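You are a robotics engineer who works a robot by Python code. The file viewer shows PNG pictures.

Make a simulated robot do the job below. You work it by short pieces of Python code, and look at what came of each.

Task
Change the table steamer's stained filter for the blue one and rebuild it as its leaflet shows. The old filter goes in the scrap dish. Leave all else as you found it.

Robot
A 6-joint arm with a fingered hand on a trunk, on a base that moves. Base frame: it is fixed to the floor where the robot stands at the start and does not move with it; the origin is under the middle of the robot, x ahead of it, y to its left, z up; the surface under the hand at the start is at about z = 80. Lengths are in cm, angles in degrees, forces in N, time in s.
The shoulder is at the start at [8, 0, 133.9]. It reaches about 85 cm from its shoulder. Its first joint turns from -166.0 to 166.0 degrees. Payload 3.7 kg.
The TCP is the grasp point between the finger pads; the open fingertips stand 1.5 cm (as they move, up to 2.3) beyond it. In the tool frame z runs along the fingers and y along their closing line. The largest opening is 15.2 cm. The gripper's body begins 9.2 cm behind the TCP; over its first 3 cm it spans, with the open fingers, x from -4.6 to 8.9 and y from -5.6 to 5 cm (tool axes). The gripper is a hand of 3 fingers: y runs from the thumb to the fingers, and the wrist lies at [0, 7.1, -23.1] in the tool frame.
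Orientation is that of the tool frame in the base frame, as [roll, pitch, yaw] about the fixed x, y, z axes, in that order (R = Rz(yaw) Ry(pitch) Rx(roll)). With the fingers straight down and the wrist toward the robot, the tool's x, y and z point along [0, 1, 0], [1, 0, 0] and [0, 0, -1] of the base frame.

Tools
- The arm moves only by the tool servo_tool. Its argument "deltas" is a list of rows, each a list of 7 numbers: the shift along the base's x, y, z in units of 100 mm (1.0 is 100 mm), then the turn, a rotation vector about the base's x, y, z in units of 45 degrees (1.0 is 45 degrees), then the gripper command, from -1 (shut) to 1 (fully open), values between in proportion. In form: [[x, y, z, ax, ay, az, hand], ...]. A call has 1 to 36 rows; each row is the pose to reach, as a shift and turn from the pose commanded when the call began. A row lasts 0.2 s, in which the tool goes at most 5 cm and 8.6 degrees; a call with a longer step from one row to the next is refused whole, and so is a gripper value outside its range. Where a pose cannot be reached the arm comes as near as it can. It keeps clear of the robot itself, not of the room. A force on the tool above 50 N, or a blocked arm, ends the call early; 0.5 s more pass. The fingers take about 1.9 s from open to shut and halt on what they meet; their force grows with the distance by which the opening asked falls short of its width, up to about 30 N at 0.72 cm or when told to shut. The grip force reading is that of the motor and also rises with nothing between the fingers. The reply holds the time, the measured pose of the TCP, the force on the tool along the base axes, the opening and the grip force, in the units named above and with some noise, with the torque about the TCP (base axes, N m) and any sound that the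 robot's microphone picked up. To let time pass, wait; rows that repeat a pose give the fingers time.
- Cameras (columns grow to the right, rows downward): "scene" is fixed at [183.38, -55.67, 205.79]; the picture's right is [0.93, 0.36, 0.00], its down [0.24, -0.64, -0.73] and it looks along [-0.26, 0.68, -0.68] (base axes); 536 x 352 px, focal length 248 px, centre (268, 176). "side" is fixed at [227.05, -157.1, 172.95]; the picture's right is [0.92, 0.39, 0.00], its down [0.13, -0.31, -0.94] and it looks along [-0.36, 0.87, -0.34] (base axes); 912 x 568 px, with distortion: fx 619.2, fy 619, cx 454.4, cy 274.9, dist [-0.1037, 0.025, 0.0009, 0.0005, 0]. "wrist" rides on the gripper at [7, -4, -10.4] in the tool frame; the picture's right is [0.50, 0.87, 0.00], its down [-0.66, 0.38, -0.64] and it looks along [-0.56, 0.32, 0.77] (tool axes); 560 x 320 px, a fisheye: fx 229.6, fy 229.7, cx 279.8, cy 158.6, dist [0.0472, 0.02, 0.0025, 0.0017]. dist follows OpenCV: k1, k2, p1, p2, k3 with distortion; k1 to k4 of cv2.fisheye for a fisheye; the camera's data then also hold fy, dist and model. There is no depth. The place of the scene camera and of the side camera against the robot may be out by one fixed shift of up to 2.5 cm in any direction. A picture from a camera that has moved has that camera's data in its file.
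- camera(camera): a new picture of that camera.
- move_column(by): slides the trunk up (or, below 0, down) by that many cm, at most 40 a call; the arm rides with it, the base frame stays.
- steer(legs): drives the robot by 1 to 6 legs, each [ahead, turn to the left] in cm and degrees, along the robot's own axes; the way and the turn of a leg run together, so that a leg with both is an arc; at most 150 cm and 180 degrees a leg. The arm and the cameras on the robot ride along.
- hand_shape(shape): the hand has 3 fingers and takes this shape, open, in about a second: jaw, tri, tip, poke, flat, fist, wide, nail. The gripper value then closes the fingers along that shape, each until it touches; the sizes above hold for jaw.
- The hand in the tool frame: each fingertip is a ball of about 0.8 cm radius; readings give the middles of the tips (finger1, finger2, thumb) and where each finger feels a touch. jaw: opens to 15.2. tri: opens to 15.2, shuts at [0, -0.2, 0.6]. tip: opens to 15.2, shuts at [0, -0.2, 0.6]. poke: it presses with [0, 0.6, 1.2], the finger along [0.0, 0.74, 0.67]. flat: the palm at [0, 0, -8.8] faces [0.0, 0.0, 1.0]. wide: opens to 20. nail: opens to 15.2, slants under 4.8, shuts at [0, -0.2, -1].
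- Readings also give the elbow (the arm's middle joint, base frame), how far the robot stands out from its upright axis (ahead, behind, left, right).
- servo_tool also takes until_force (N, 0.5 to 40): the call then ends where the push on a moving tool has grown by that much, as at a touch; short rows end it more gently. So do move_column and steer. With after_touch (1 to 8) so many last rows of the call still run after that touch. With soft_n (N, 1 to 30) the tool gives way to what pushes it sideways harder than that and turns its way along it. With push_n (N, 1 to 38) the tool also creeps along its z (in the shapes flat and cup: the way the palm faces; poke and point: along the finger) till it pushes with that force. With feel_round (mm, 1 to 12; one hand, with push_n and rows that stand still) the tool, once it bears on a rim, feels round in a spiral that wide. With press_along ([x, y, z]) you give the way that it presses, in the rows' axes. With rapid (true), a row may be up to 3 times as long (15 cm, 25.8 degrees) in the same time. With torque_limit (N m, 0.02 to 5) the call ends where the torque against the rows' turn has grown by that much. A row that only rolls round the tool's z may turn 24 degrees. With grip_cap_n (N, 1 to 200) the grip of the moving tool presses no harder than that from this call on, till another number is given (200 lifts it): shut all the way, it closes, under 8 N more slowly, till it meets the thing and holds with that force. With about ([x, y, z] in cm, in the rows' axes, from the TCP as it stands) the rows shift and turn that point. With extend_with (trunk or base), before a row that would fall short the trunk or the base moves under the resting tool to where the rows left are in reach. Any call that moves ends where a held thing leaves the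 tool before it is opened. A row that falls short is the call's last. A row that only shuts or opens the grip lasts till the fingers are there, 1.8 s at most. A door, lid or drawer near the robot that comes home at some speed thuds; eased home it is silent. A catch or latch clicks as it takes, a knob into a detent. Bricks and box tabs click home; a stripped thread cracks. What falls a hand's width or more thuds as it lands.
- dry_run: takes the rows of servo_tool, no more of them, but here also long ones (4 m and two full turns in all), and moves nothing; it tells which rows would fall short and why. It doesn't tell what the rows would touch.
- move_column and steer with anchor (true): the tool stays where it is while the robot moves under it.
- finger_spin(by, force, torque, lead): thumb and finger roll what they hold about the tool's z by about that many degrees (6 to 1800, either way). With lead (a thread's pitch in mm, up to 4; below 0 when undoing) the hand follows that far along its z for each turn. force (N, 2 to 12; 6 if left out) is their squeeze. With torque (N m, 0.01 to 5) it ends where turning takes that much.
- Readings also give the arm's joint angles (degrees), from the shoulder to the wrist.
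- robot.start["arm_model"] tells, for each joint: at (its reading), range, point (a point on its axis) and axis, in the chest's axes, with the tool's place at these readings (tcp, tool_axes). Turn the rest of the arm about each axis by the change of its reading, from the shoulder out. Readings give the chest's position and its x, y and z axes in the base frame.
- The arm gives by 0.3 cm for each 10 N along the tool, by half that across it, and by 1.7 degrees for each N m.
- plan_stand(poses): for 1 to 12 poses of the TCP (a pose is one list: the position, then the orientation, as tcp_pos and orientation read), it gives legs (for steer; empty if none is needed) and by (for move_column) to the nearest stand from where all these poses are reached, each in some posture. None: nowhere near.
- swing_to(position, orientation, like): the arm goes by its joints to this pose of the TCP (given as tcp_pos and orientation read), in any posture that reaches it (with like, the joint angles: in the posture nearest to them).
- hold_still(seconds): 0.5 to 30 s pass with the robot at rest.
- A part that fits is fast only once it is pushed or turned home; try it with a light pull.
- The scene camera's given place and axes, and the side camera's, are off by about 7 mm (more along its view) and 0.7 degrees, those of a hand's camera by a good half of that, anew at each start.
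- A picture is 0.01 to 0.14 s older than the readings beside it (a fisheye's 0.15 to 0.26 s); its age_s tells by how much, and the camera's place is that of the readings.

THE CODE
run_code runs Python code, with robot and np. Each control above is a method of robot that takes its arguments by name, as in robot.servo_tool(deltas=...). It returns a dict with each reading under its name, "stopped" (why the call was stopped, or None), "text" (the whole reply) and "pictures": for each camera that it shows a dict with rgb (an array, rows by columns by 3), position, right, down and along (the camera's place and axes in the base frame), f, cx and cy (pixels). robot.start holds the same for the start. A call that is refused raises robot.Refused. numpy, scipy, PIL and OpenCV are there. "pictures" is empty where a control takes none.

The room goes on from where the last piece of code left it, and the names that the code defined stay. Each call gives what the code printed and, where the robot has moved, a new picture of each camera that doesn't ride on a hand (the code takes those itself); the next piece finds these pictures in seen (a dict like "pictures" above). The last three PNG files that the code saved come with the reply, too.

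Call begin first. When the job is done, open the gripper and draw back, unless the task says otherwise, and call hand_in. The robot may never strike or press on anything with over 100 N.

Request:
begin()

```text
The code runs in /workdir/runs/start0.
clock: 0.0
tcp_pos: [52.94, -27.95, 96.79]
orientation: [179.8, 0.1, 90.0]
wrist_force: [-0.6, 0.2, -0.3]
wrist_torque: [0.0, 0.0, -0.01]
grip_width: 15.19
grasp_force: 0.0
shape: jaw
fingertips: [[7.38, 4.23, 0.52], [-7.36, 4.22, 0.59], [0.06, -8.38, 0.6]]
joint angles: [28.2, 73.8, 0.0, 6.5, -19.7, -115.2, -31.0]
elbow: [37.78, -16.38, 127.94]
trunk travel left (down, up): [-70.0, 14.0]
robot x, y, heading: [-0.07, -0.47, 0.1]
stands out: [66.0, 26.8, 30.4, 36.5]
chest position: [-0.07, -0.06, 133.88]
chest axes: [[1.0, 0.0, 0.0], [0.0, 1.0, 0.0001], [0.0, -0.0001, 1.0]]
at 0 s; pictures: scene, side
```

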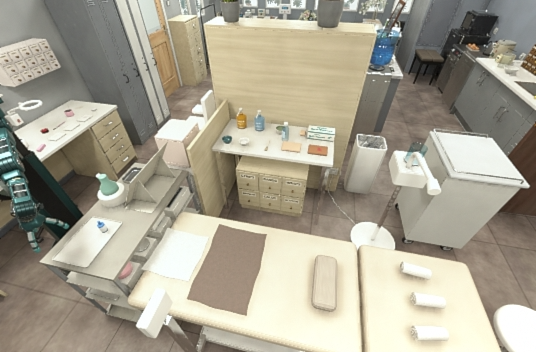

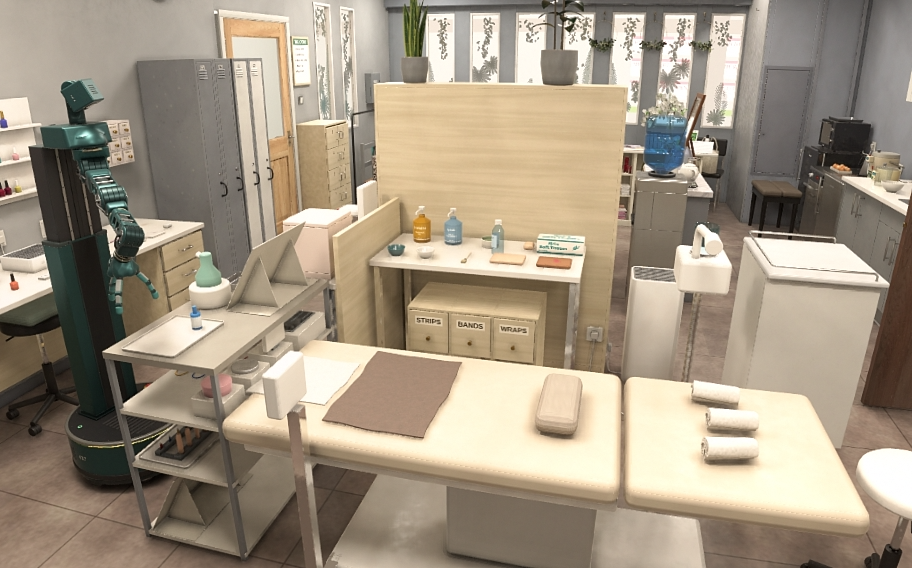

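```python
from PIL import Image
import cv2, json
print(robot.start.keys())
print(robot.start['arm_model'])
def save(img,name,scale=1,crop=None):
    im=Image.fromarray(np.asarray(img).astype(np.uint8))
    if crop: im=im.crop(crop)
    if scale!=1: im=im.resize((int(im.width*scale),int(im.height*scale)),Image.LANCZOS)
    im.save(name)
r=robot.camera(camera='wrist')
print(r['text'])
p=r['pictures']['wrist']
print({k:v for k,v in p.items() if k!='rgb'})
save(p['rgb'],'w.png',2)
ps=robot.start['pictures']
save(ps['side']['rgb'],'s.png',4,(80,200,360,420))
save(ps['scene']['rgb'],'sc.png',6,(20,130,220,330))
```

```text
dict_keys(['stopped', 'text', 'clock', 'tcp_pos', 'orientation', 'wrist_force', 'wrist_torque', 'grip_width', 'grasp_force', 'shape', 'fingertips', 'joint angles', 'elbow', 'trunk travel left (down, up)', 'robot x, y, heading', 'stands out', 'chest position', 'chest axes', 'pictures', 'arm_model'])
{'at': [28.25, 73.76, 0.0, 6.49, -19.66, -115.17, -31.05], 'range': [[-164.0, 164.0], [-66.0, 124.0], [0.0, 0.0], [2.0, 147.0], [-164.0, 164.0], [-115.0, 55.0], [-172.0, 172.0]], 'point': [[7.99, 0.01, 9.83], [7.99, 0.01, 0.01], [16.65, -4.64, -2.86], [37.72, -15.96, -6.17], [44.47, -19.58, -11.04], [59.92, -27.89, -14.05], [55.44, -27.9, -19.43]], 'axis': [[0.0, -0.0001, -1.0], [-0.4733, -0.8809, 0.0001], [0.0, 0.0, 0.0], [-0.4733, -0.8809, 0.0001], [0.8682, -0.4665, -0.1692], [-0.3955, -0.8565, 0.3317], [-0.6404, -0.0017, -0.768]], 'slides': [False, False, False, False, False, False, False], 'tcp': [52.92, -27.93, -37.13], 'tool_axes': [[-0.0007, 1.0, -0.0016], [1.0, 0.0007, 0.0031], [0.0031, -0.0016, -1.0]]}
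taken
{'position': array([ 48.74, -20.97, 107.  ]), 'right': array([8.660e-01, 5.001e-01, 6.000e-04]), 'down': array([ 0.3816, -0.6616,  0.6456]), 'along': array([ 0.3232, -0.5588, -0.7637]), 'f': 229.6, 'cx': 279.8, 'cy': 158.6, 'fy': 229.7, 'dist': array([0.0472, 0.02  , 0.0025, 0.0017]), 'model': 'fisheye', 'age_s': 0.228}
at 0 s; pictures: w.png, s.png, sc.png
```

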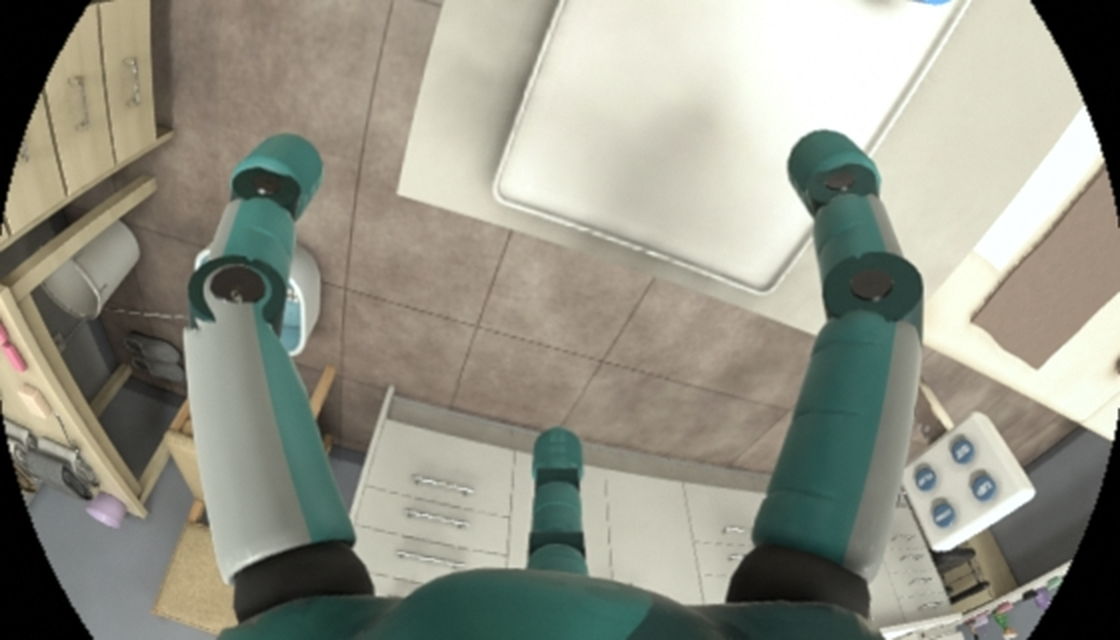

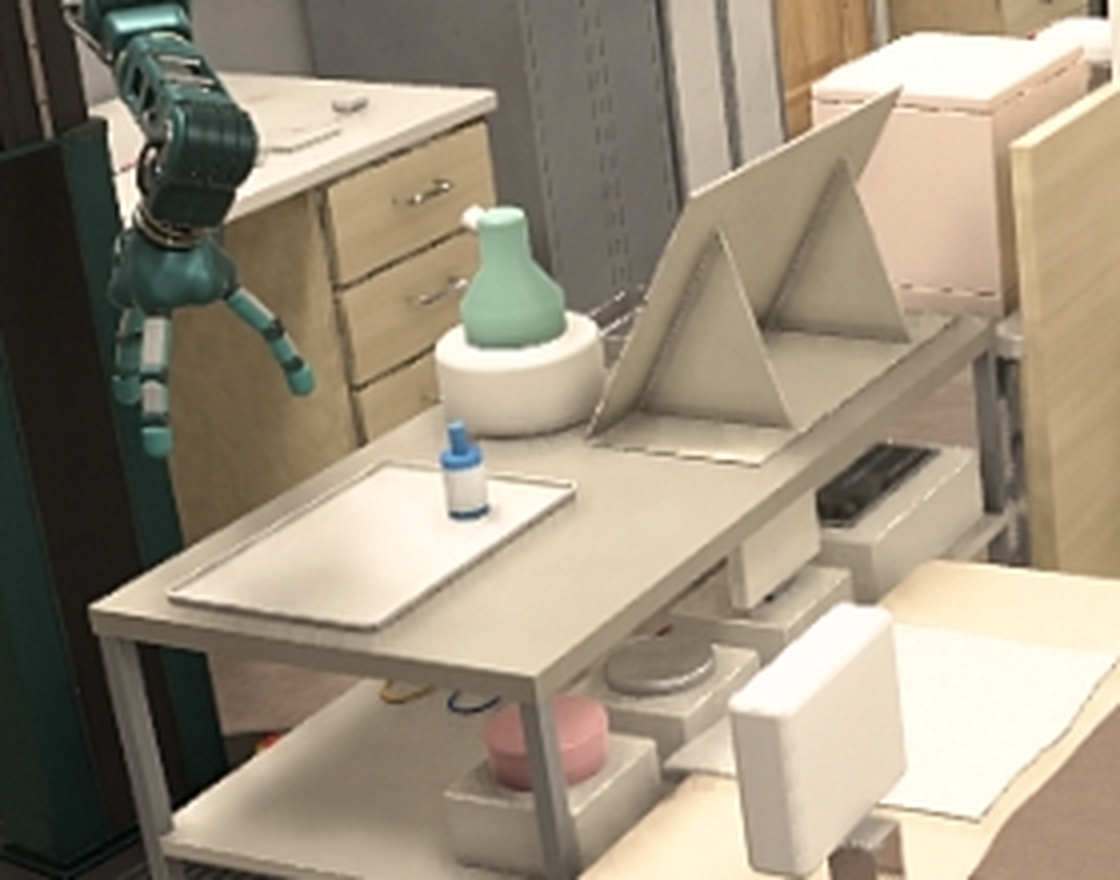

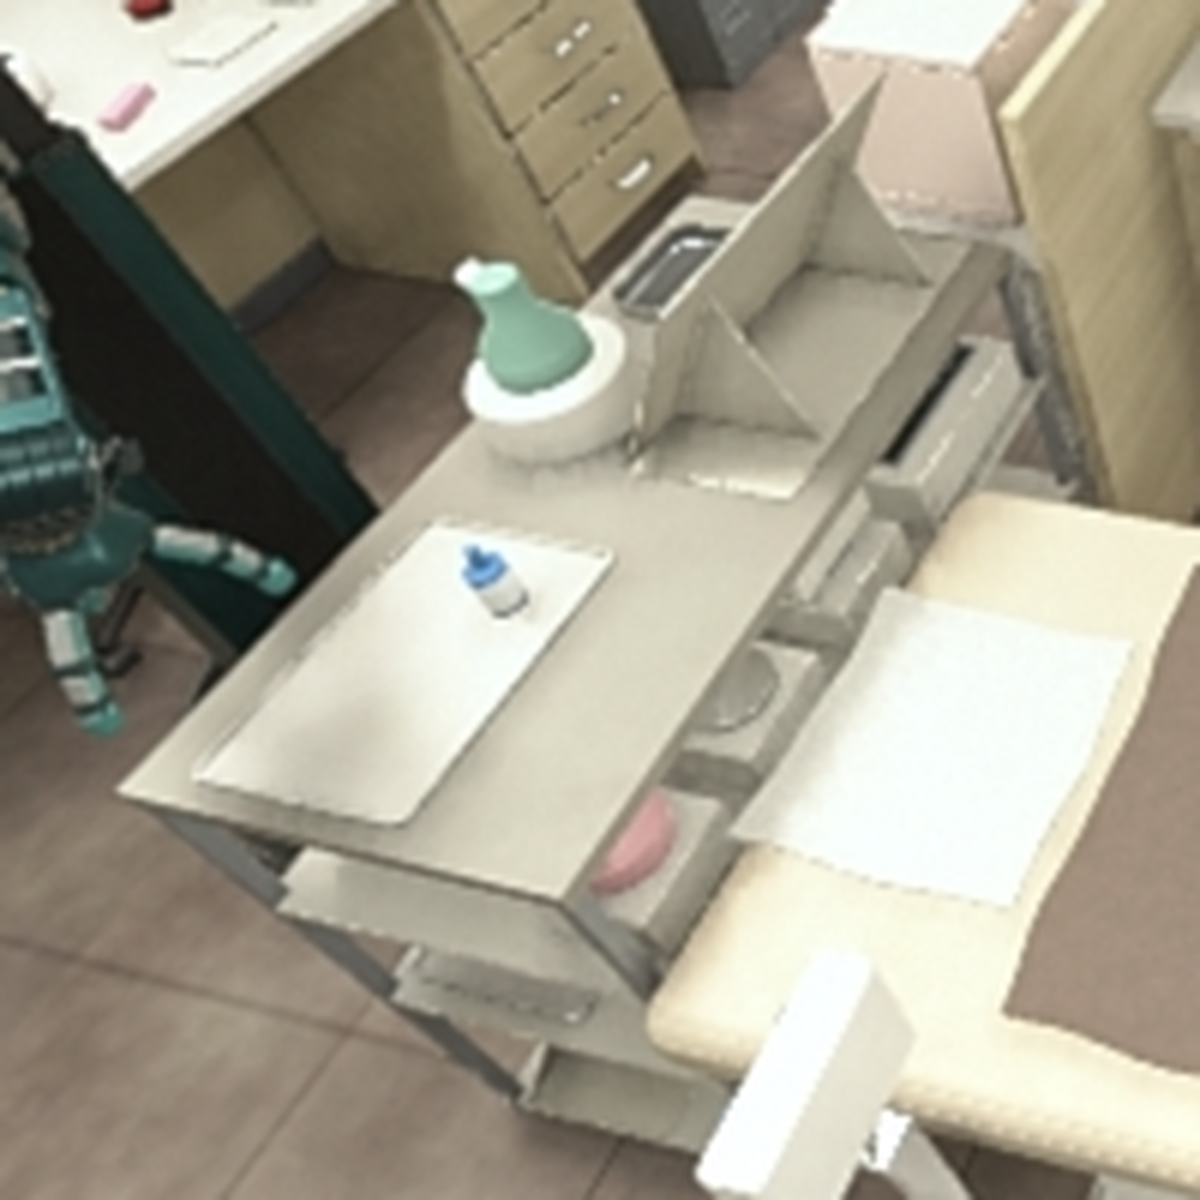

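```python
from scipy.spatial.transform import Rotation as Rot
def ray(p,u,v):
    f=p['f']; fy=p.get('fy',f); cx=p['cx']; cy=p['cy']
    K=np.array([[f,0,cx],[0,fy,cy],[0,0,1.]])
    pt=np.array([[[u,v]]],float)
    m=p.get('model')
    if m=='fisheye':
        xd=(u-cx)/f; yd=(v-cy)/fy; td=np.hypot(xd,yd); k=p['dist']
        t=td
        for i in range(30):
            g=t*(1+k[0]*t**2+k[1]*t**4+k[2]*t**6+k[3]*t**8)-td
            dg=1+3*k[0]*t**2+5*k[1]*t**4+7*k[2]*t**6+9*k[3]*t**8
            t-=g/dg
        if td<1e-9: d=np.array([0,0,1.])
        else: d=np.array([np.sin(t)*xd/td,np.sin(t)*yd/td,np.cos(t)])
    elif 'dist' in p and p['dist'] is not None:
        q=cv2.undistortPoints(pt,K,np.array(p['dist'],float))[0,0]; d=np.array([q[0],q[1],1])
    else:
        d=np.array([(u-cx)/f,(v-cy)/fy,1])
    w=d[0]*np.array(p['right'])+d[1]*np.array(p['down'])+d[2]*np.array(p['along'])
    return np.array(p['position'],float),w/np.linalg.norm(w)
def proj(p,X):
    X=np.atleast_2d(np.array(X,float))-np.array(p['position'])
    c=np.stack([X@np.array(p['right']),X@np.array(p['down']),X@np.array(p['along'])],1)
    f=p['f']; fy=p.get('fy',f); cx=p['cx']; cy=p['cy']
    if p.get('model')=='fisheye':
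        r=np.hypot(c[:,0],c[:,1])+1e-12; t=np.arctan2(r,c[:,2]); k=p['dist']
        td=t*(1+k[0]*t**2+k[1]*t**4+k[2]*t**6+k[3]*t**8)
        return np.stack([cx+f*td*c[:,0]/r,cy+fy*td*c[:,1]/r],1)
    x=c[:,0]/c[:,2]; y=c[:,1]/c[:,2]
    if 'dist' in p and p['dist'] is not None:
        k1,k2,p1,p2,k3=p['dist']; r2=x*x+y*y; s=1+k1*r2+k2*r2**2+k3*r2**3
        x,y=x*s+2*p1*x*y+p2*(r2+2*x*x), y*s+p1*(r2+2*y*y)+2*p2*x*y
    return np.stack([cx+f*x,cy+fy*y],1)
def onz(p,u,v,z):
    o,d=ray(p,u,v); return o+d*(z-o[2])/d[2]
def tri(obs):
    A=np.zeros((3,3)); b=np.zeros(3); rs=[]
    for p,u,v in obs:
        o,d=ray(p,u,v); M=np.eye(3)-np.outer(d,d); A+=M; b+=M@o; rs.append((o,M))
    X=np.linalg.solve(A,b)
    return X,[round(float(np.linalg.norm(M@(X-o))),2) for o,M in rs]
np.set_printoptions(precision=2,suppress=True)
S=ps['side'];C=ps['scene']
sd=lambda x,y:(S,80+x/4-.5,200+y/4-.5)
sc=lambda x,y:(C,20+x/6-.5,130+y/6-.5)
print('cone top',tri([sd(503,213),sc(497,273)]))
print('nozzle',tri([sd(472,215),sc(466,270)]))
print('filter top',tri([sd(456,424),sc(472,550)]))
print('table corner near right',tri([sd(92,608),sc(120,792)]))
print('table corner far right',tri([sd(537,680),sc(562,900)]))
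print('leaflet top1',tri([sd(900,88),sc(882,76)]))
print('leaflet top2',tri([sd(692,197),sc(660,320)]))
print('leaflet bottom',tri([sd(590,437),sc(632,470)]))
for n,a,b in [('tray1',(170,596),(195,775)),('tray2',(378,627),(398,822)),('tray3',(576,485),(612,552)),('tray4',(385,464),(437,522))]:
    print(n,tri([sd(*a),sc(*b)]))
print('dish',onz(C,*sc(670,270)[1:],82), onz(C,*sc(690,197)[1:],80))
print(onz(p,200,96,80),onz(p,249,98,81),onz(p,386,146,81))
```

```text
cone top (array([ 49.79,  13.01, 102.1 ]), [1.32, 1.32])
nozzle (array([ 46.04,  12.5 , 101.67]), [1.42, 1.42])
filter top (array([63.97, -9.6 , 90.77]), [1.22, 1.22])
table corner near right (array([ 47.67, -37.09,  82.05]), [1.42, 1.42])
table corner far right (array([ 91.12, -30.49,  81.39]), [1.28, 1.28])
leaflet top1 (array([ 70.39,  50.3 , 107.23]), [1.35, 1.35])
leaflet top2 (array([ 76.53,   9.9 , 107.67]), [1.34, 1.34])
leaflet bottom (array([62.63,  7.63, 82.58]), [1.23, 1.23])
tray1 (array([ 53.24, -33.67,  82.79]), [1.52, 1.52])
tray2 (array([ 73.81, -30.43,  82.65]), [1.62, 1.62])
tray3 (array([68.77, -1.34, 82.37]), [1.4, 1.4])
tray4 (array([48.78, -4.91, 82.41]), [1.14, 1.14])
dish [41.06 34.21 82.  ] [30.78 47.85 80.  ]
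[ 45.74 -36.65  80.  ] [ 51.53 -33.4   81.  ] [ 72.36 -29.85  81.  ]
at 0 s; pictures: none, as the robot has not moved
```

```python
from scipy.optimize import least_squares
AM=robot.start['arm_model']
q0=np.array(AM['at']); PT=np.array(AM['point']); AX=np.array(AM['axis']); RG=np.array(AM['range'])
T0p=np.array(AM['tcp']); T0R=np.array(AM['tool_axes']).T
def fk(q,chest):
    R=np.eye(3); t=np.zeros(3); pts=[]
    for i in range(7):
        pts.append(R@PT[i]+t+chest)
        if i==2: continue
        Ri=Rot.from_rotvec(AX[i]/np.linalg.norm(AX[i])*np.radians(q[i]-q0[i])).as_matrix()
        t=t+R@(PT[i]-Ri@PT[i]); R=R@Ri
    return R@T0p+t+chest, R@T0R, np.array(pts)
idx=[0,1,3,4,5,6]
def ik(P,R,chest,seed):
    def f(x):
        q=np.zeros(7); q[idx]=x
        p_,R_,_=fk(q,chest)
        return np.r_[p_-P, 20*Rot.from_matrix(R_@R.T).as_rotvec()]
    x0=np.clip(np.array(seed)[idx],RG[idx,0]+1e-3,RG[idx,1]-1e-3)
    s=least_squares(f,x0,bounds=(RG[idx,0],RG[idx,1]))
    q=np.zeros(7); q[idx]=s.x
    return q,np.linalg.norm(s.fun)
def ikall(P,R,chest,n=12):
    rng=np.random.default_rng(0); out=[]
    for i in range(n):
        seed=np.array([rng.uniform(-60,60),rng.uniform(20,90),0,rng.uniform(20,120),rng.uniform(-160,160),rng.uniform(-100,40),rng.uniform(-170,170)])
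        q,e=ik(P,R,chest,seed)
        if e<0.05 and not any(np.abs(q-o).max()<2 for o in out): out.append(q)
    return out
def RM(o): return Rot.from_euler('xyz',o,degrees=True).as_matrix()
def EU(R): return Rot.from_matrix(R).as_euler('xyz',degrees=True)
st=robot.start
R_=RM(st['orientation']); 
CAMP=R_.T@(p['position']-np.array(st['tcp_pos'])); CAMR=R_.T@np.stack([p['right'],p['down'],p['along']],1)
print(CAMP,CAMR)
def campose(pos,target,roll=0,up=(0,0,1)):
    a=np.array(target,float)-np.array(pos,float); a/=np.linalg.norm(a)
    r=np.cross(a,up); r/=np.linalg.norm(r); d=np.cross(a,r)
    Rc=np.stack([r,d,a],1)@Rot.from_euler('z',roll,degrees=True).as_matrix()
    R=Rot.from_matrix(Rc@CAMR.T).as_matrix()
    return np.array(pos)-R@CAMP,R
def down(yaw): return RM([180,0,yaw])
chest=np.array(st['chest position'])
for roll in [0,90,-90,180]:
    P,R=campose([42,27,118],[68,30,96],roll)
    print(roll,P,EU(R),R[:,2],'wrist',P+R@[0,7.1,-23.1])
    for q in ikall(P,R,chest): print('   ',q,fk(q,chest)[2][3])
for yaw in [90,0,-90,180]:
    print(yaw)
    for q in ikall(np.array([50,13,100.]),down(yaw),chest): print('   ',q,fk(q,chest)[2][3])
```

```text
[  6.96  -4.16 -10.24] [[ 0.5  -0.66 -0.56]
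 [ 0.87  0.38  0.32]
 [ 0.   -0.64  0.77]]
0 [ 52.18  28.03 109.88] [-90.06 -60.   -83.46] [ 0.99  0.11 -0.  ] wrist [ 29.92  19.31 106.34]
    [-41.32   0.47   0.   111.55  18.5   -3.48  95.79] [10.76  2.45 99.79]
    [ -41.31    0.47    0.    111.55 -161.16    3.48  -84.55] [10.76  2.45 99.79]
90 [ 51.88  27.77 109.49] [-119.61    1.38 -131.9 ] [ 0.66 -0.57 -0.49] wrist [ 34.24  43.43 114.73]
    [ -58.75   40.43    0.     67.1  -103.27  -97.07 -107.95] [ 20.78  21.15 110.18]
-90 [ 51.98  28.52 109.71] [137.11 -47.86 105.58] [ 0.51  0.71 -0.49] wrist [ 46.18  10.16 124.3 ]
180 [ 51.67  28.26 109.32] [174.92   8.54 156.21] [ 0.17  0.02 -0.99] wrist [ 50.49  34.27 132.69]
90
0
-90
    [ -20.44   26.27    0.    114.99  -13.3  -102.74 -167.05] [ 25.01   6.32 104.83]
180
at 0 s; pictures: none, as the robot has not moved
```

```python
import time
def ikq(P,R,chest):
    best=None
    for seed in ([0,40,0,60,0,-70,0],[0,40,0,60,30,-70,130],[0,40,0,60,-30,-70,-130],[0,40,0,60,140,40,0],[0,40,0,60,-140,40,0]):
        q,e=ik(P,R,chest,np.array(seed,float))
        if e<0.05:
            m=min((q[idx]-RG[idx,0]).min(),(RG[idx,1]-q[idx]).min())
            if best is None or m>best[1]: best=(q,m)
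    return best
t=time.time()
yaws=list(range(-180,180,30))
print(yaws)
for cz in [147]:
  for P in [(50,13,88),(50,13,100),(50,13,115),(64,-10,86),(60,-22,95),(42,36,88)]:
    s=''
    for yaw in yaws:
        b=ikq(np.array(P,float),down(yaw),np.array([0,0,cz]))
        s+= '   --' if b is None else '%5.0f'%b[1]
    print(cz,P,s, round(time.time()-t))
```

```text
[-180, -150, -120, -90, -60, -30, 0, 30, 60, 90, 120, 150]
147 (50, 13, 88)    20   32   48   18   12   50   34   21   --   --   --   -- 5
147 (50, 13, 100)    --   12   27   11    6   29   14   --   --   --   --   -- 11
147 (50, 13, 115)    --   --    3    4    1    4   --   --   --   --   --   -- 18
147 (64, -10, 86)    --   --   --   --   --   --   --   --   --   --   --   -- 24
147 (60, -22, 95)    --   42    3   25   30   --   --   --   --   --   --   -- 29
147 (42, 36, 88)    --   --   25   49   19   14   50   30   --   --   --   -- 34
at 0 s; pictures: none, as the robot has not moved
```

```python
last=robot.move_column(by=12)
print(last['text'])
chest=np.array(last['chest position'])
for roll in [0,20,-20]:
  for cp,tg in [([43,26,121],[67,29,96]),([43,-15,125],[67,-12,100])]:
    P,R=campose(cp,tg,roll)
    print(roll,P,EU(R),R[:,2],'wrist',P+R@[0,7.1,-23.1])
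    for q in ikall(P,R,chest,8): print('   ',q,fk(q,chest)[2][3])
```

```text
clock: 2.1
tcp_pos: [52.83, -27.85, 108.73]
orientation: [179.9, 0.1, 90.1]
wrist_force: [0.2, 0.0, 0.5]
wrist_torque: [-0.04, -0.02, -0.07]
grip_width: 15.19
grasp_force: 0.0
shape: jaw
fingertips: [[7.38, 4.23, 0.52], [-7.36, 4.22, 0.59], [0.06, -8.38, 0.6]]
joint angles: [28.2, 74.1, 0.0, 6.0, -19.6, -115.1, -31.0]
elbow: [37.87, -16.19, 139.76]
trunk travel left (down, up): [-82.0, 2.0]
robot x, y, heading: [-0.07, -0.47, 0.1]
stands out: [66.1, 26.8, 30.4, 36.5]
chest position: [0.05, -0.08, 145.82]
chest axes: [[1.0, 0.0, 0.0], [0.0, 1.0, 0.0001], [0.0, -0.0001, 1.0]]
0 [ 52.29  27.02 111.87] [-101.73  -59.48  -72.82] [ 0.99  0.12 -0.1 ] wrist [ 29.88  18.06 110.73]
    [-39.68  -2.45   0.    98.23 -15.71   8.45 133.56] [  9.61   1.23 111.58]
    [-39.65  -2.45   0.    98.25 164.    -8.45 -46.15] [  9.61   1.23 111.58]
0 [ 52.29 -13.98 115.87] [-101.73  -59.48  -72.82] [ 0.99  0.12 -0.1 ] wrist [ 29.88 -22.94 114.73]
    [ 46.26   3.14   0.   100.55 103.16 -85.12  40.37] [ 11.75  -3.95 111.94]
20 [ 52.25  26.9  111.83] [-100.76  -45.62  -88.04] [ 0.99 -0.1  -0.13] wrist [ 28.31  24.17 109.96]
    [-50.04   3.05   0.    90.32  55.    30.52  70.03] [ 11.45   4.   111.94]
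    [ -50.02    3.05    0.     90.31 -125.04  -30.52 -109.93] [ 11.45   4.   111.93]
20 [ 52.25 -14.1  115.83] [-100.76  -45.62  -88.04] [ 0.99 -0.1  -0.13] wrist [ 28.31 -16.83 113.96]
    [ 39.5   -5.8    0.   108.76 105.84 -60.75  44.51] [  8.07  -0.09 111.52]
-20 [ 52.29  27.16 111.89] [-115.26  -72.28  -45.95] [ 0.93  0.34 -0.13] wrist [ 32.82  12.87 112.94]
    [-27.6   -3.12   0.   103.74  80.77 -30.87  30.5 ] [  9.49   0.69 111.56]
    [ -27.59   -3.11    0.    103.72  -99.19   30.87 -149.54] [  9.49   0.69 111.56]
-20 [ 52.29 -13.84 115.89] [-115.26  -72.28  -45.95] [ 0.93  0.34 -0.13] wrist [ 32.82 -28.13 116.94]
    [  48.48   13.29    0.     91.99   98.92 -104.74   34.26] [ 15.5   -8.5  113.42]
at 2 s; pictures: scene, side
```

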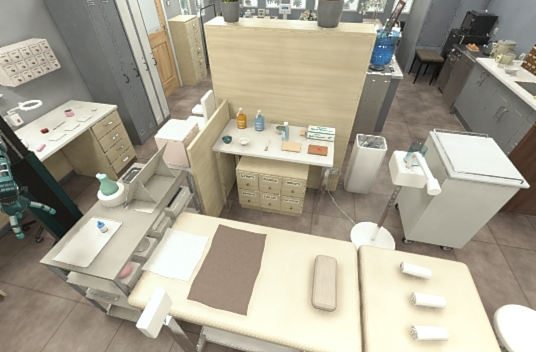

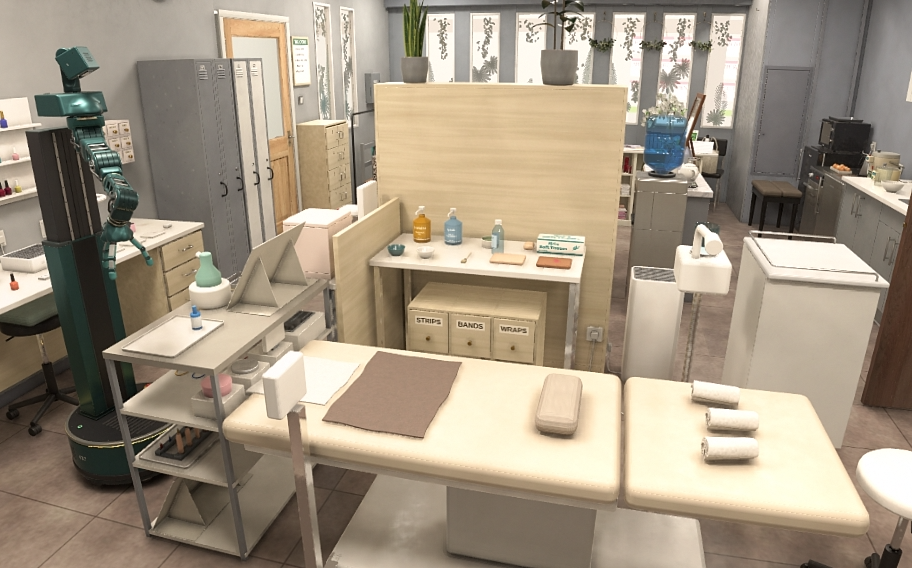

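```python
for roll in [-60,-40,40,60,80]:
  for cp,tg in [([44,26,122],[67,29,96])]:
    P,R=campose(cp,tg,roll)
    print(roll,P,EU(R),R[:,2],'wrist',P+R@[0,7.1,-23.1])
    for q in ikall(P,R,chest,8): print('   ',q,fk(q,chest)[2][3])
from scipy.spatial.transform import Slerp
class ST: pass
G=ST(); G.grip=1.0
def sync(r):
    global last
    last=r; G.P=np.array(r['tcp_pos'],float); G.R=RM(r['orientation'])
sync(last)
def rows_to(P,R,grip,step=3.0,astep=6.0,P0=None,R0=None):
    P0=G.P if P0 is None else P0; R0=G.R if R0 is None else R0
    d=np.array(P,float)-P0; rv=Rot.from_matrix(R@R0.T).as_rotvec(degrees=True)
    n=int(max(1,np.ceil(np.linalg.norm(d)/step),np.ceil(np.linalg.norm(rv)/astep)))
    return [list(d*(i/n)/10)+list(rv*(i/n)/45)+[grip] for i in range(1,n+1)]
def simpath(wps,q=None,ch=None,verbose=True):
    q=np.array(last['joint angles'],float) if q is None else np.array(q,float)
    ch=np.array(last['chest position']) if ch is None else ch
    P0,R0=G.P,G.R
    for P,R in wps:
        worst=0;jump=0
        for row in rows_to(P,R,1,P0=P0,R0=R0):
            Pi=P0+np.array(row[:3])*10; Ri=Rot.from_rotvec(np.array(row[3:6])*45,degrees=True).as_matrix()@R0
            qn,e=ik(Pi,Ri,ch,q); worst=max(worst,e); jump=max(jump,np.abs(qn-q).max()); q=qn
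        if verbose: print('  to',np.array(P),'err %.2f jump %.0f'%(worst,jump),q)
        P0,R0=np.array(P,float),R
    return q
def brief(r):
    print('t',r['clock'],'pos',r['tcp_pos'],'ori',r['orientation'],'F',r['wrist_force'],'T',r['wrist_torque'],'w',r['grip_width'],'gf',r['grasp_force'],'q',r['joint angles'],'STOP' if r['stopped'] else '',r['stopped'] or '')
    known=('clock','tcp_pos','orientation','wrist_force','wrist_torque','grip_width','grasp_force','shape','fingertips','joint angles','elbow','trunk travel','robot x','stands out','chest ')
    for l in r['text'].split('\n'):
        if l.strip() and not l.startswith(known): print('   >>',l)
def goto(P=None,R=None,grip=None,step=3.0,astep=6.0,hold=0,quiet=False,**kw):
    P=G.P.copy() if P is None else np.array(P,float); R=G.R.copy() if R is None else R
    if grip is not None: G.grip=grip
    while True:
        rows=rows_to(P,R,G.grip,step,astep)
        part=len(rows)+hold>36
        if part: rows=rows[:min(36,len(rows)-1)]
        else: rows=rows+[rows[-1]]*hold
        r=robot.servo_tool(deltas=[[float(x) for x in w] for w in rows],**kw)
        Pc=G.P+np.array(rows[-1][:3])*10; Rc=Rot.from_rotvec(np.array(rows[-1][3:6])*45,degrees=True).as_matrix()@G.R
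        sync(r)
        off=np.linalg.norm(G.P-Pc)
        if r['stopped'] or off>1.0 or any(k in kw for k in ('soft_n','push_n')):
            if not quiet: brief(r)
            if off>1.0: print('   off target by %.2f'%off)
            return r
        G.P,G.R=Pc,Rc
        if not part: break
    if not quiet: brief(r)
    return r
PICS={}
def snap(name,scale=2,crop=None,wait=True):
    if wait: robot.hold_still(seconds=0.5)
    p=robot.camera(camera='wrist')['pictures']['wrist']; PICS[name]=p
    save(p['rgb'],name+'.png',scale,crop); return p
```

```text
-60 [ 52.81  27.4  112.46] [159.64 -67.65  65.82] [ 0.67  0.65 -0.36] wrist [ 42.42   7.61 121.64]
    [-12.65  11.53   0.   104.94  64.26 -86.17  38.15] [ 18.04   2.18 113.09]
-40 [ 52.88  27.29 112.51] [-165.15  -75.45   17.26] [ 0.82  0.52 -0.24] wrist [ 37.71   9.19 117.66]
    [-17.39   3.09   0.   107.03  68.1  -61.62  40.29] [ 13.13   1.53 111.94]
40 [ 52.81  26.8  112.39] [-106.86  -32.68  -98.58] [ 0.92 -0.3  -0.24] wrist [ 28.9   30.36 112.31]
    [-55.48  12.02   0.    83.75  69.86  51.45  63.32] [ 14.     8.61 113.18]
    [ -55.48   12.01    0.     83.74 -110.16  -51.45 -116.66] [ 14.     8.6  113.18]
60 [ 52.72  26.74 112.3 ] [-112.47  -20.38 -111.05] [ 0.81 -0.46 -0.36] wrist [ 30.55  36.12 114.43]
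    [ -58.04   22.41    0.     72.64 -105.62  -72.11 -111.37] [ 16.64  13.72 115.61]
80 [ 52.61  26.73 112.21] [-120.33   -9.48 -124.  ] [ 0.67 -0.55 -0.5 ] wrist [ 33.62  40.64 117.67]
    [ -57.78   33.43    0.     60.7   -99.52  -89.5  -103.72] [ 19.62  18.31 119.27]
at 2 s; pictures: none, as the robot has not moved
```

```python
P,R=campose([44,26,125],[67,29,96],-40)
print(P,EU(R))
Pm=np.array([56,-5,118.])
simpath([(Pm,R),(P,R)])
print(robot.dry_run(deltas=[[float(x) for x in w] for w in rows_to(Pm,R,1,step=4,astep=8)])['text'])
```

```text
[ 52.36  27.22 115.04] [-163.41  -72.4    15.59]
  to [ 56.  -5. 118.] err 9.96 jump 6 [  33.44   59.74    0.      2.     73.43 -115.    -20.29]
  to [ 52.36  27.22 115.04] err 14.74 jump 5 [ -7.01  46.42   0.     2.   100.42 -97.25 -34.38]
would fall short: row 1, 2, 3, 4, 5, 6, 7, 8, 9, 10, 11, 12 (row 1: joint 3, 5 at its end (1 is at the shoulder); short by 0.8 cm and 3.0 degrees; another posture of the arm reaches the last pose; with extend_with the robot looks for a place from which the rows are in reach)
fingertips at the last pose, as now bent (base frame): [[60.9, -7.8, 124.5], [56.6, -8.9, 110.6], [52.2, 2.4, 118.6]]
at 2 s; pictures: scene, side
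```

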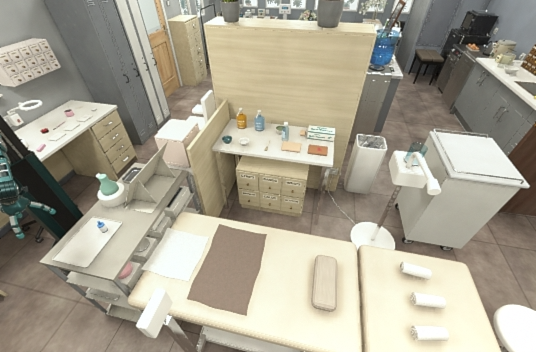

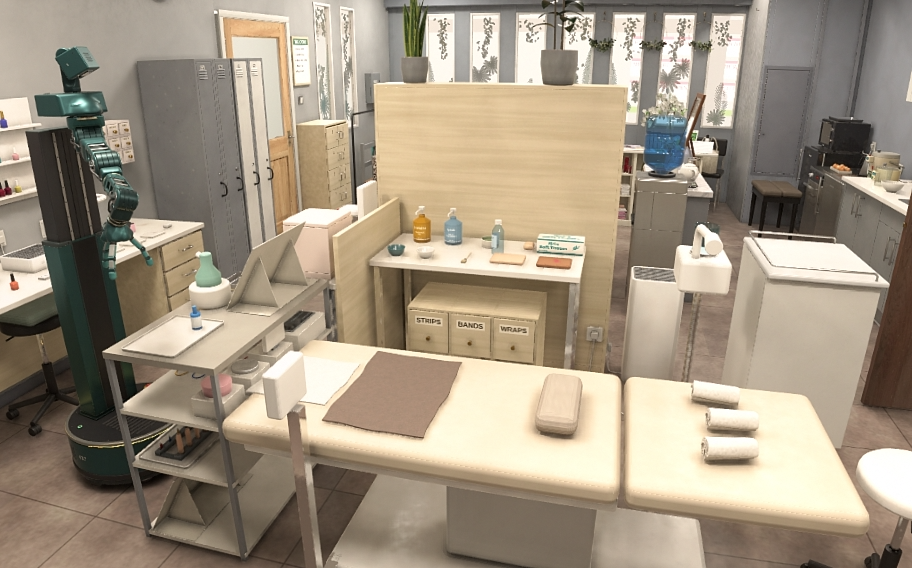

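```python
Pm=np.array([60,2,118.])
sols=ikall(Pm,R,chest,8); print(sols)
qa=np.array(last['joint angles']); qb=sols[0]
for s in np.linspace(0,1,7):
    a,b,c=fk(qa+(qb-qa)*s,chest); print(a,'z',b[:,2],'wrist',c[5])
```

```text
[array([  23.26,   21.02,    0.  ,   96.17,   84.43, -100.26,   40.96])]
[ 52.99 -27.95 108.83] z [ 0. -0. -1.] wrist [ 60.01 -27.93 131.9 ]
[ 59.15 -24.15 105.58] z [ 0.26  0.06 -0.96] wrist [ 59.86 -26.9  129.53]
[ 63.9  -19.75 104.62] z [ 0.48  0.12 -0.87] wrist [ 58.73 -25.4  127.49]
[ 66.68 -14.8  105.71] z [ 0.64  0.19 -0.74] wrist [ 56.65 -23.49 125.85]
[ 67.1   -9.42 108.54] z [ 0.75  0.28 -0.6 ] wrist [ 53.64 -21.24 124.7 ]
[ 64.92  -3.74 112.76] z [ 0.81  0.39 -0.45] wrist [ 49.79 -18.72 124.08]
[ 60.   2. 118.] z [ 0.8   0.52 -0.29] wrist [ 45.16 -16.01 124.06]
at 2 s; pictures: none, as the robot has not moved
```

```python
r=robot.swing_to(position=[float(x) for x in Pm],orientation=[float(x) for x in EU(R)],like=[float(x) for x in qb]); sync(r); brief(r)
snap('a1')
simpath([(P,R)])
r=goto(P,R)
snap('a2')
```

```text
t 5.2 pos [59.98, 1.96, 117.92] ori [-163.7, -72.3, 15.7] F [0.1, -0.1, -0.3] T [-0.01, -0.02, 0.02] w 15.19 gf 0.1 q [23.3, 21.1, 0.0, 96.3, 84.3, -100.3, 41.3]  
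  to [ 52.36  27.22 115.04] err 0.00 jump 5 [-17.44   4.35   0.   113.2   63.76 -65.67  51.08]
t 8.0 pos [52.53, 27.19, 115.27] ori [-163.8, -72.3, 15.7] F [0.5, -0.4, 0.7] T [0.01, -0.02, 0.0] w 15.19 gf 0.2 q [-17.3, 4.8, 0.0, 113.4, 63.3, -66.1, 51.9]  
   >> joints allow a turn about the tool's z of: [70.0, -260.0]
at 8 s; pictures: scene, side, a1.png, a2.png
```

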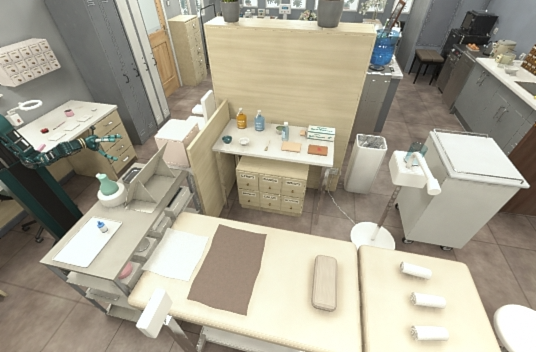

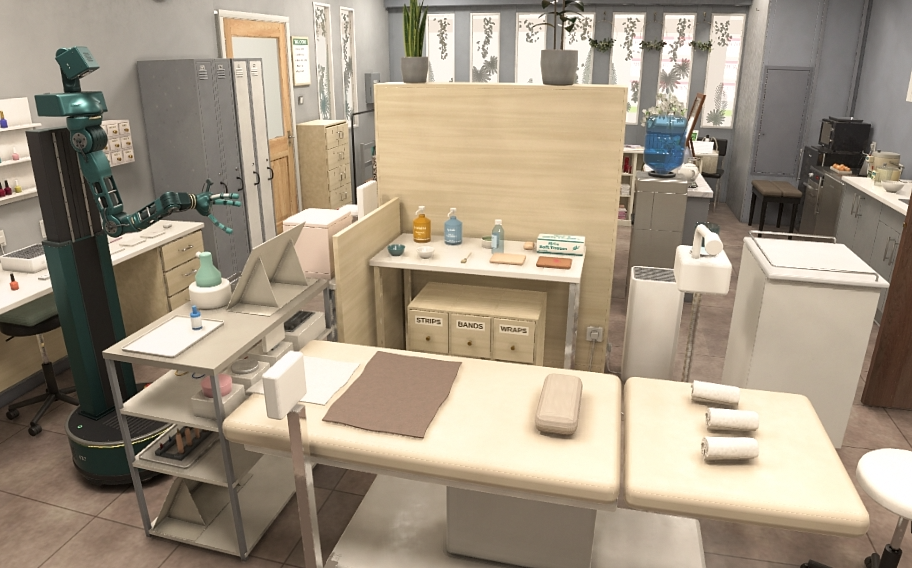

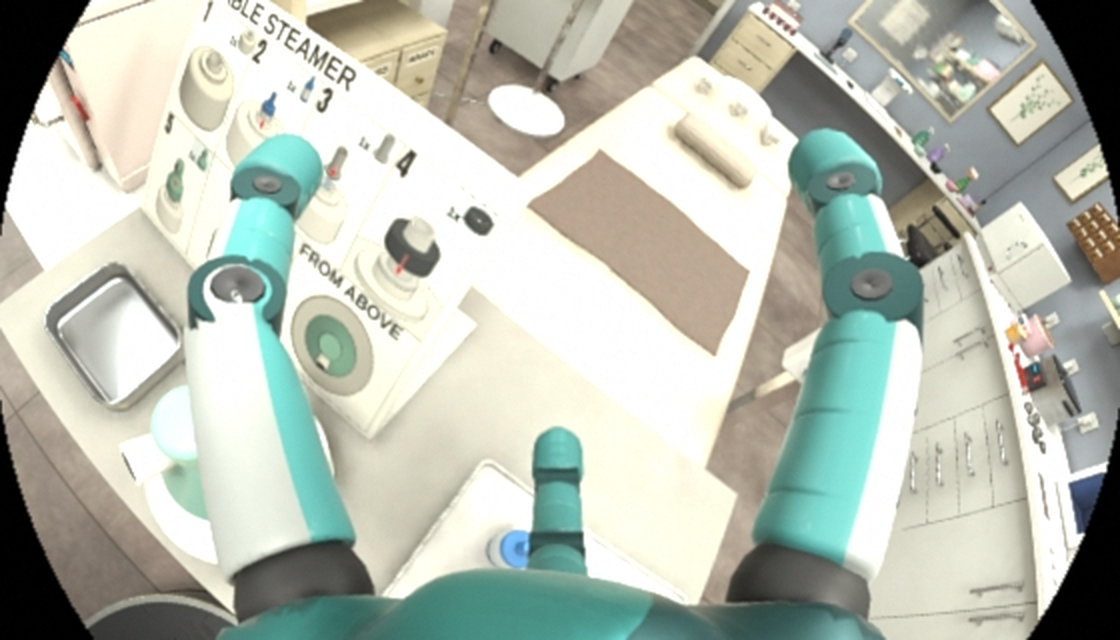

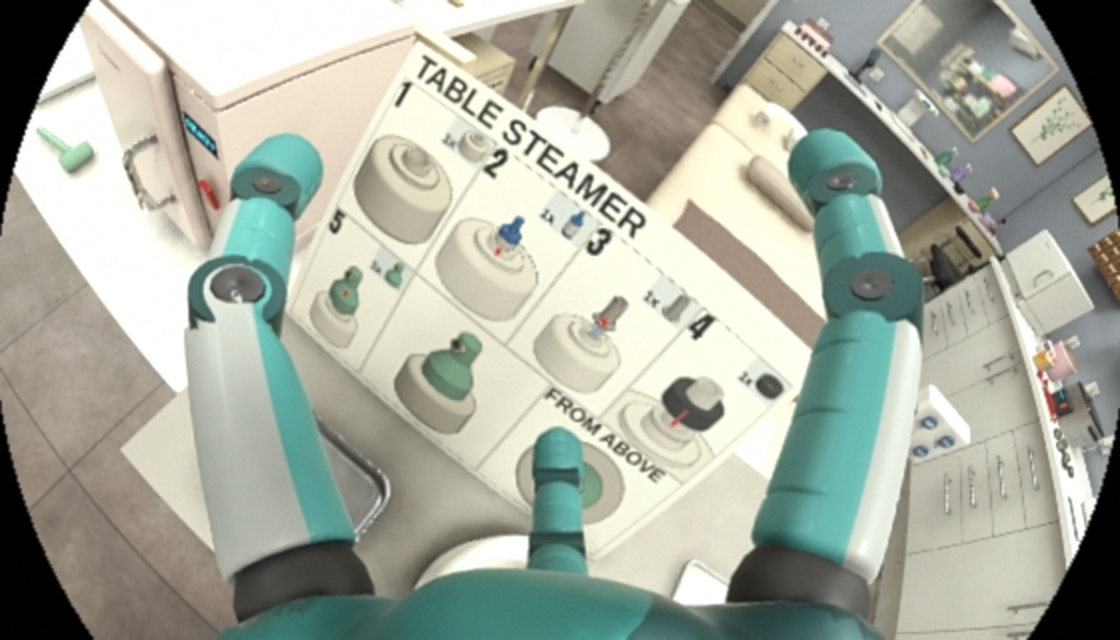

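```python
a1,a2=PICS['a1'],PICS['a2']
h=lambda p,x,y,s=2:(p,(x+.5)/s-.5,(y+.5)/s-.5)
pts=[]
for n,u,v in [('1',(208,12),(403,97)),('3',(325,99),(597,242)),('4',(404,163),(698,324)),('5',(169,124),(337,222)),('ring',(479,220),(769,386)),('E',(398,335),(659,476)),('corner',(371,438),(594,556))]:
    X,e=tri([h(a1,*u),h(a2,*v)]); print(n,X,e); pts.append(X)
pts=np.array(pts); c=pts.mean(0); U,Sg,Vt=np.linalg.svd(pts-c); nrm=Vt[2]*np.sign(Vt[2][2]); print(c,nrm,(pts-c)@nrm)
ex=np.cross([0,0,1],nrm); ex/=np.linalg.norm(ex); ey=np.cross(nrm,ex); print(ex,ey)
def rect(p,c,ex,ey,x0,x1,y0,y1,ppc):
    xs=np.arange(x0,x1,1/ppc); ys=np.arange(y1,y0,-1/ppc)
    X=c+xs[None,:,None]*ex+ys[:,None,None]*ey
    uv=proj(p,X.reshape(-1,3)).reshape(len(ys),len(xs),2).astype(np.float32)
    return cv2.remap(np.ascontiguousarray(p['rgb']),uv[...,0],uv[...,1],cv2.INTER_CUBIC)
LC,LX,LY,LN=c,ex,ey,nrm
save(rect(a2,c,ex,ey,-30,20,-16,18,26),'r.png')
```

```text
1 [ 66.88  50.44 102.01] [0.04, 0.04]
3 [ 70.05  30.57 102.2 ] [0.02, 0.02]
4 [ 71.52  20.64 102.22] [0.15, 0.15]
5 [60.47 49.42 90.59] [0.13, 0.13]
ring [ 72.65  12.81 102.38] [0.07, 0.07]
E [66.33 12.44 91.29] [0.17, 0.17]
corner [60.92  8.78 79.82] [0.14, 0.14]
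[66.97 26.44 95.79] [-0.87 -0.13  0.48] [-0.05 -0.1  -0.06  0.1   0.06  0.22 -0.16]
[ 0.15 -0.99  0.  ] [0.48 0.07 0.88]
at 8 s; pictures: r.png
```

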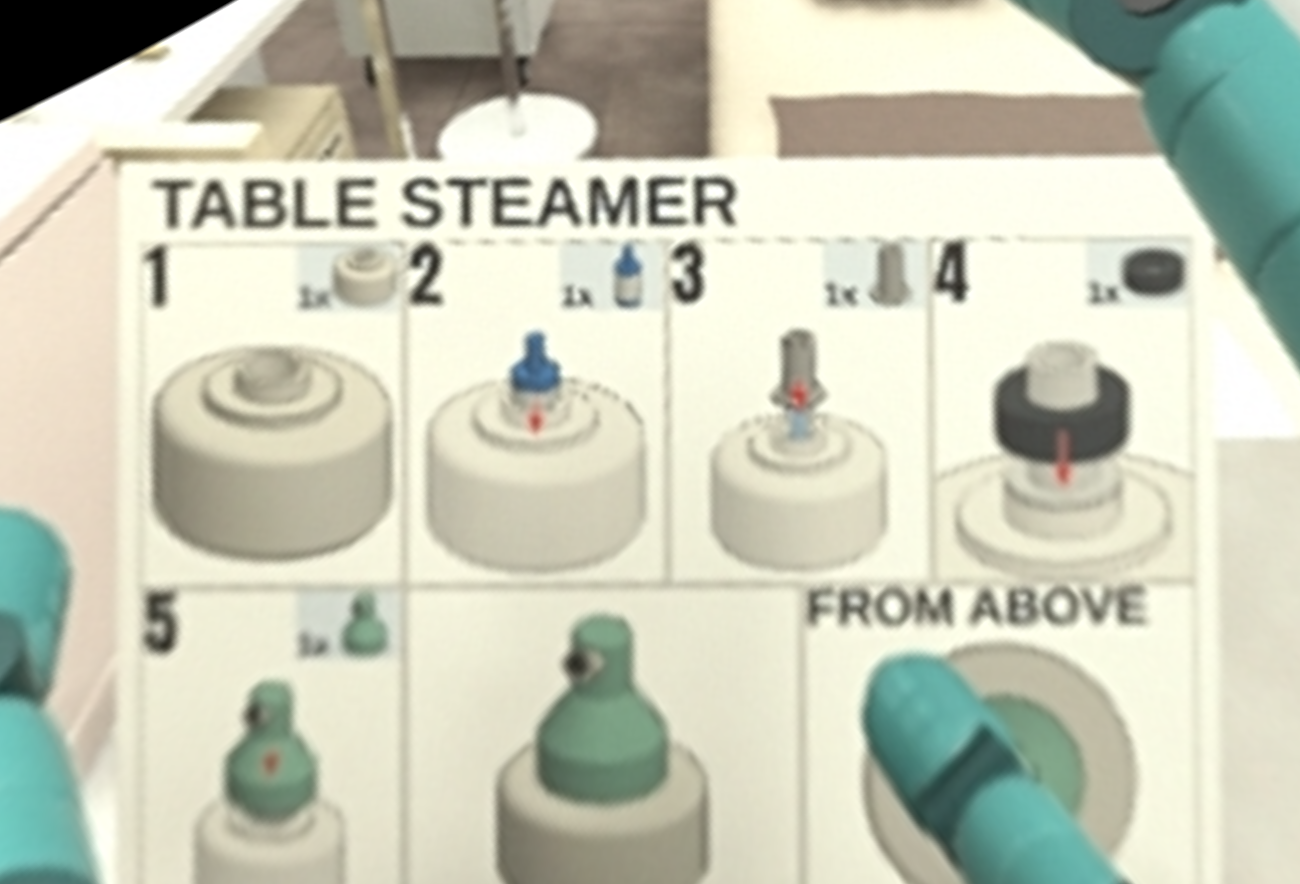

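```python
TIPS=np.array([[7.38,4.23,0.52],[-7.36,4.22,0.59],[0.06,-8.38,0.6]])
cands=[]
for cp,tg in [([50,36,116],[65,39,95]),([54,21,118],[66,18,92])]:
    P,R=campose(cp,tg,-40); tp=P+TIPS@R.T
    print(P,EU(R),'\n',tp,(tp-LC)@LN,'wrist',P+R@[0,7.1,-23.1]); cands.append((P,R))
simpath(cands)
```

```text
[ 57.81  37.7  105.67] [-162.35  -69.84   18.46] 
 [[ 63.03  35.35 111.98]
 [ 58.26  33.79  98.12]
 [ 53.49  44.86 106.4 ]] [10.07  7.71 14.39] wrist [ 44.48  18.73 112.51]
[ 59.8   19.68 106.37] [-159.78  -59.27   -9.22] 
 [[ 64.57  15.07 111.72]
 [ 57.19  16.3   99.02]
 [ 59.14  27.97 107.62]] [11.27 11.35 12.29] wrist [ 41.14   7.87 116.19]
  to [ 57.81  37.7  105.67] err 0.00 jump 8 [-27.19  19.72   0.    72.87  74.35 -52.    29.07]
  to [ 59.8   19.68 106.37] err 0.00 jump 5 [-13.4    7.7    0.    98.13  55.2  -50.87  62.54]
at 8 s; pictures: none, as the robot has not moved
```

```python
goto(*cands[0]); a3=snap('a3')
save(rect(a3,LC,LX,LY,-26,0,-21,12,34),'r3.png')
P,R=campose([56,23,121],[66,18,92],-40); print(P+TIPS@R.T)
goto(G.P+[0,0,4]); goto(P,R); a4=snap('a4')
save(rect(a4,LC,LX,LY,-6,18,-21,12,34),'r4.png')
```

```text
t 10.9 pos [57.83, 37.71, 105.87] ori [-162.5, -69.7, 18.7] F [0.1, 0.2, -0.9] T [0.0, -0.02, -0.01] w 15.19 gf 0.1 q [-27.1, 19.9, 0.0, 72.9, 74.1, -52.5, 29.3]  
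   >> joints allow a turn about the tool's z of: [70.0, -260.0]
[[ 64.58  15.15 113.85]
 [ 56.8   18.37 101.75]
 [ 61.82  29.04 110.39]]
t 12.7 pos [57.75, 37.58, 109.78] ori [-162.5, -69.7, 18.7] F [1.5, 0.2, 0.0] T [0.02, -0.03, -0.01] w 15.19 gf 0.1 q [-27.1, 19.6, 0.0, 82.1, 67.9, -55.3, 39.7]  
   >> joints allow a turn about the tool's z of: [70.0, -270.0]
t 14.7 pos [60.42, 20.81, 109.01] ori [-158.8, -54.7, -22.4] F [-0.9, 0.4, 0.3] T [-0.04, 0.02, -0.04] w 15.19 gf 0.1 q [-21.6, 10.3, 0.0, 102.9, 30.6, -44.7, 92.7]  
   >> joints allow a turn about the tool's z of: [30.0, -300.0]
at 15 s; pictures: scene, side, r3.png, a4.png, r4.png
```

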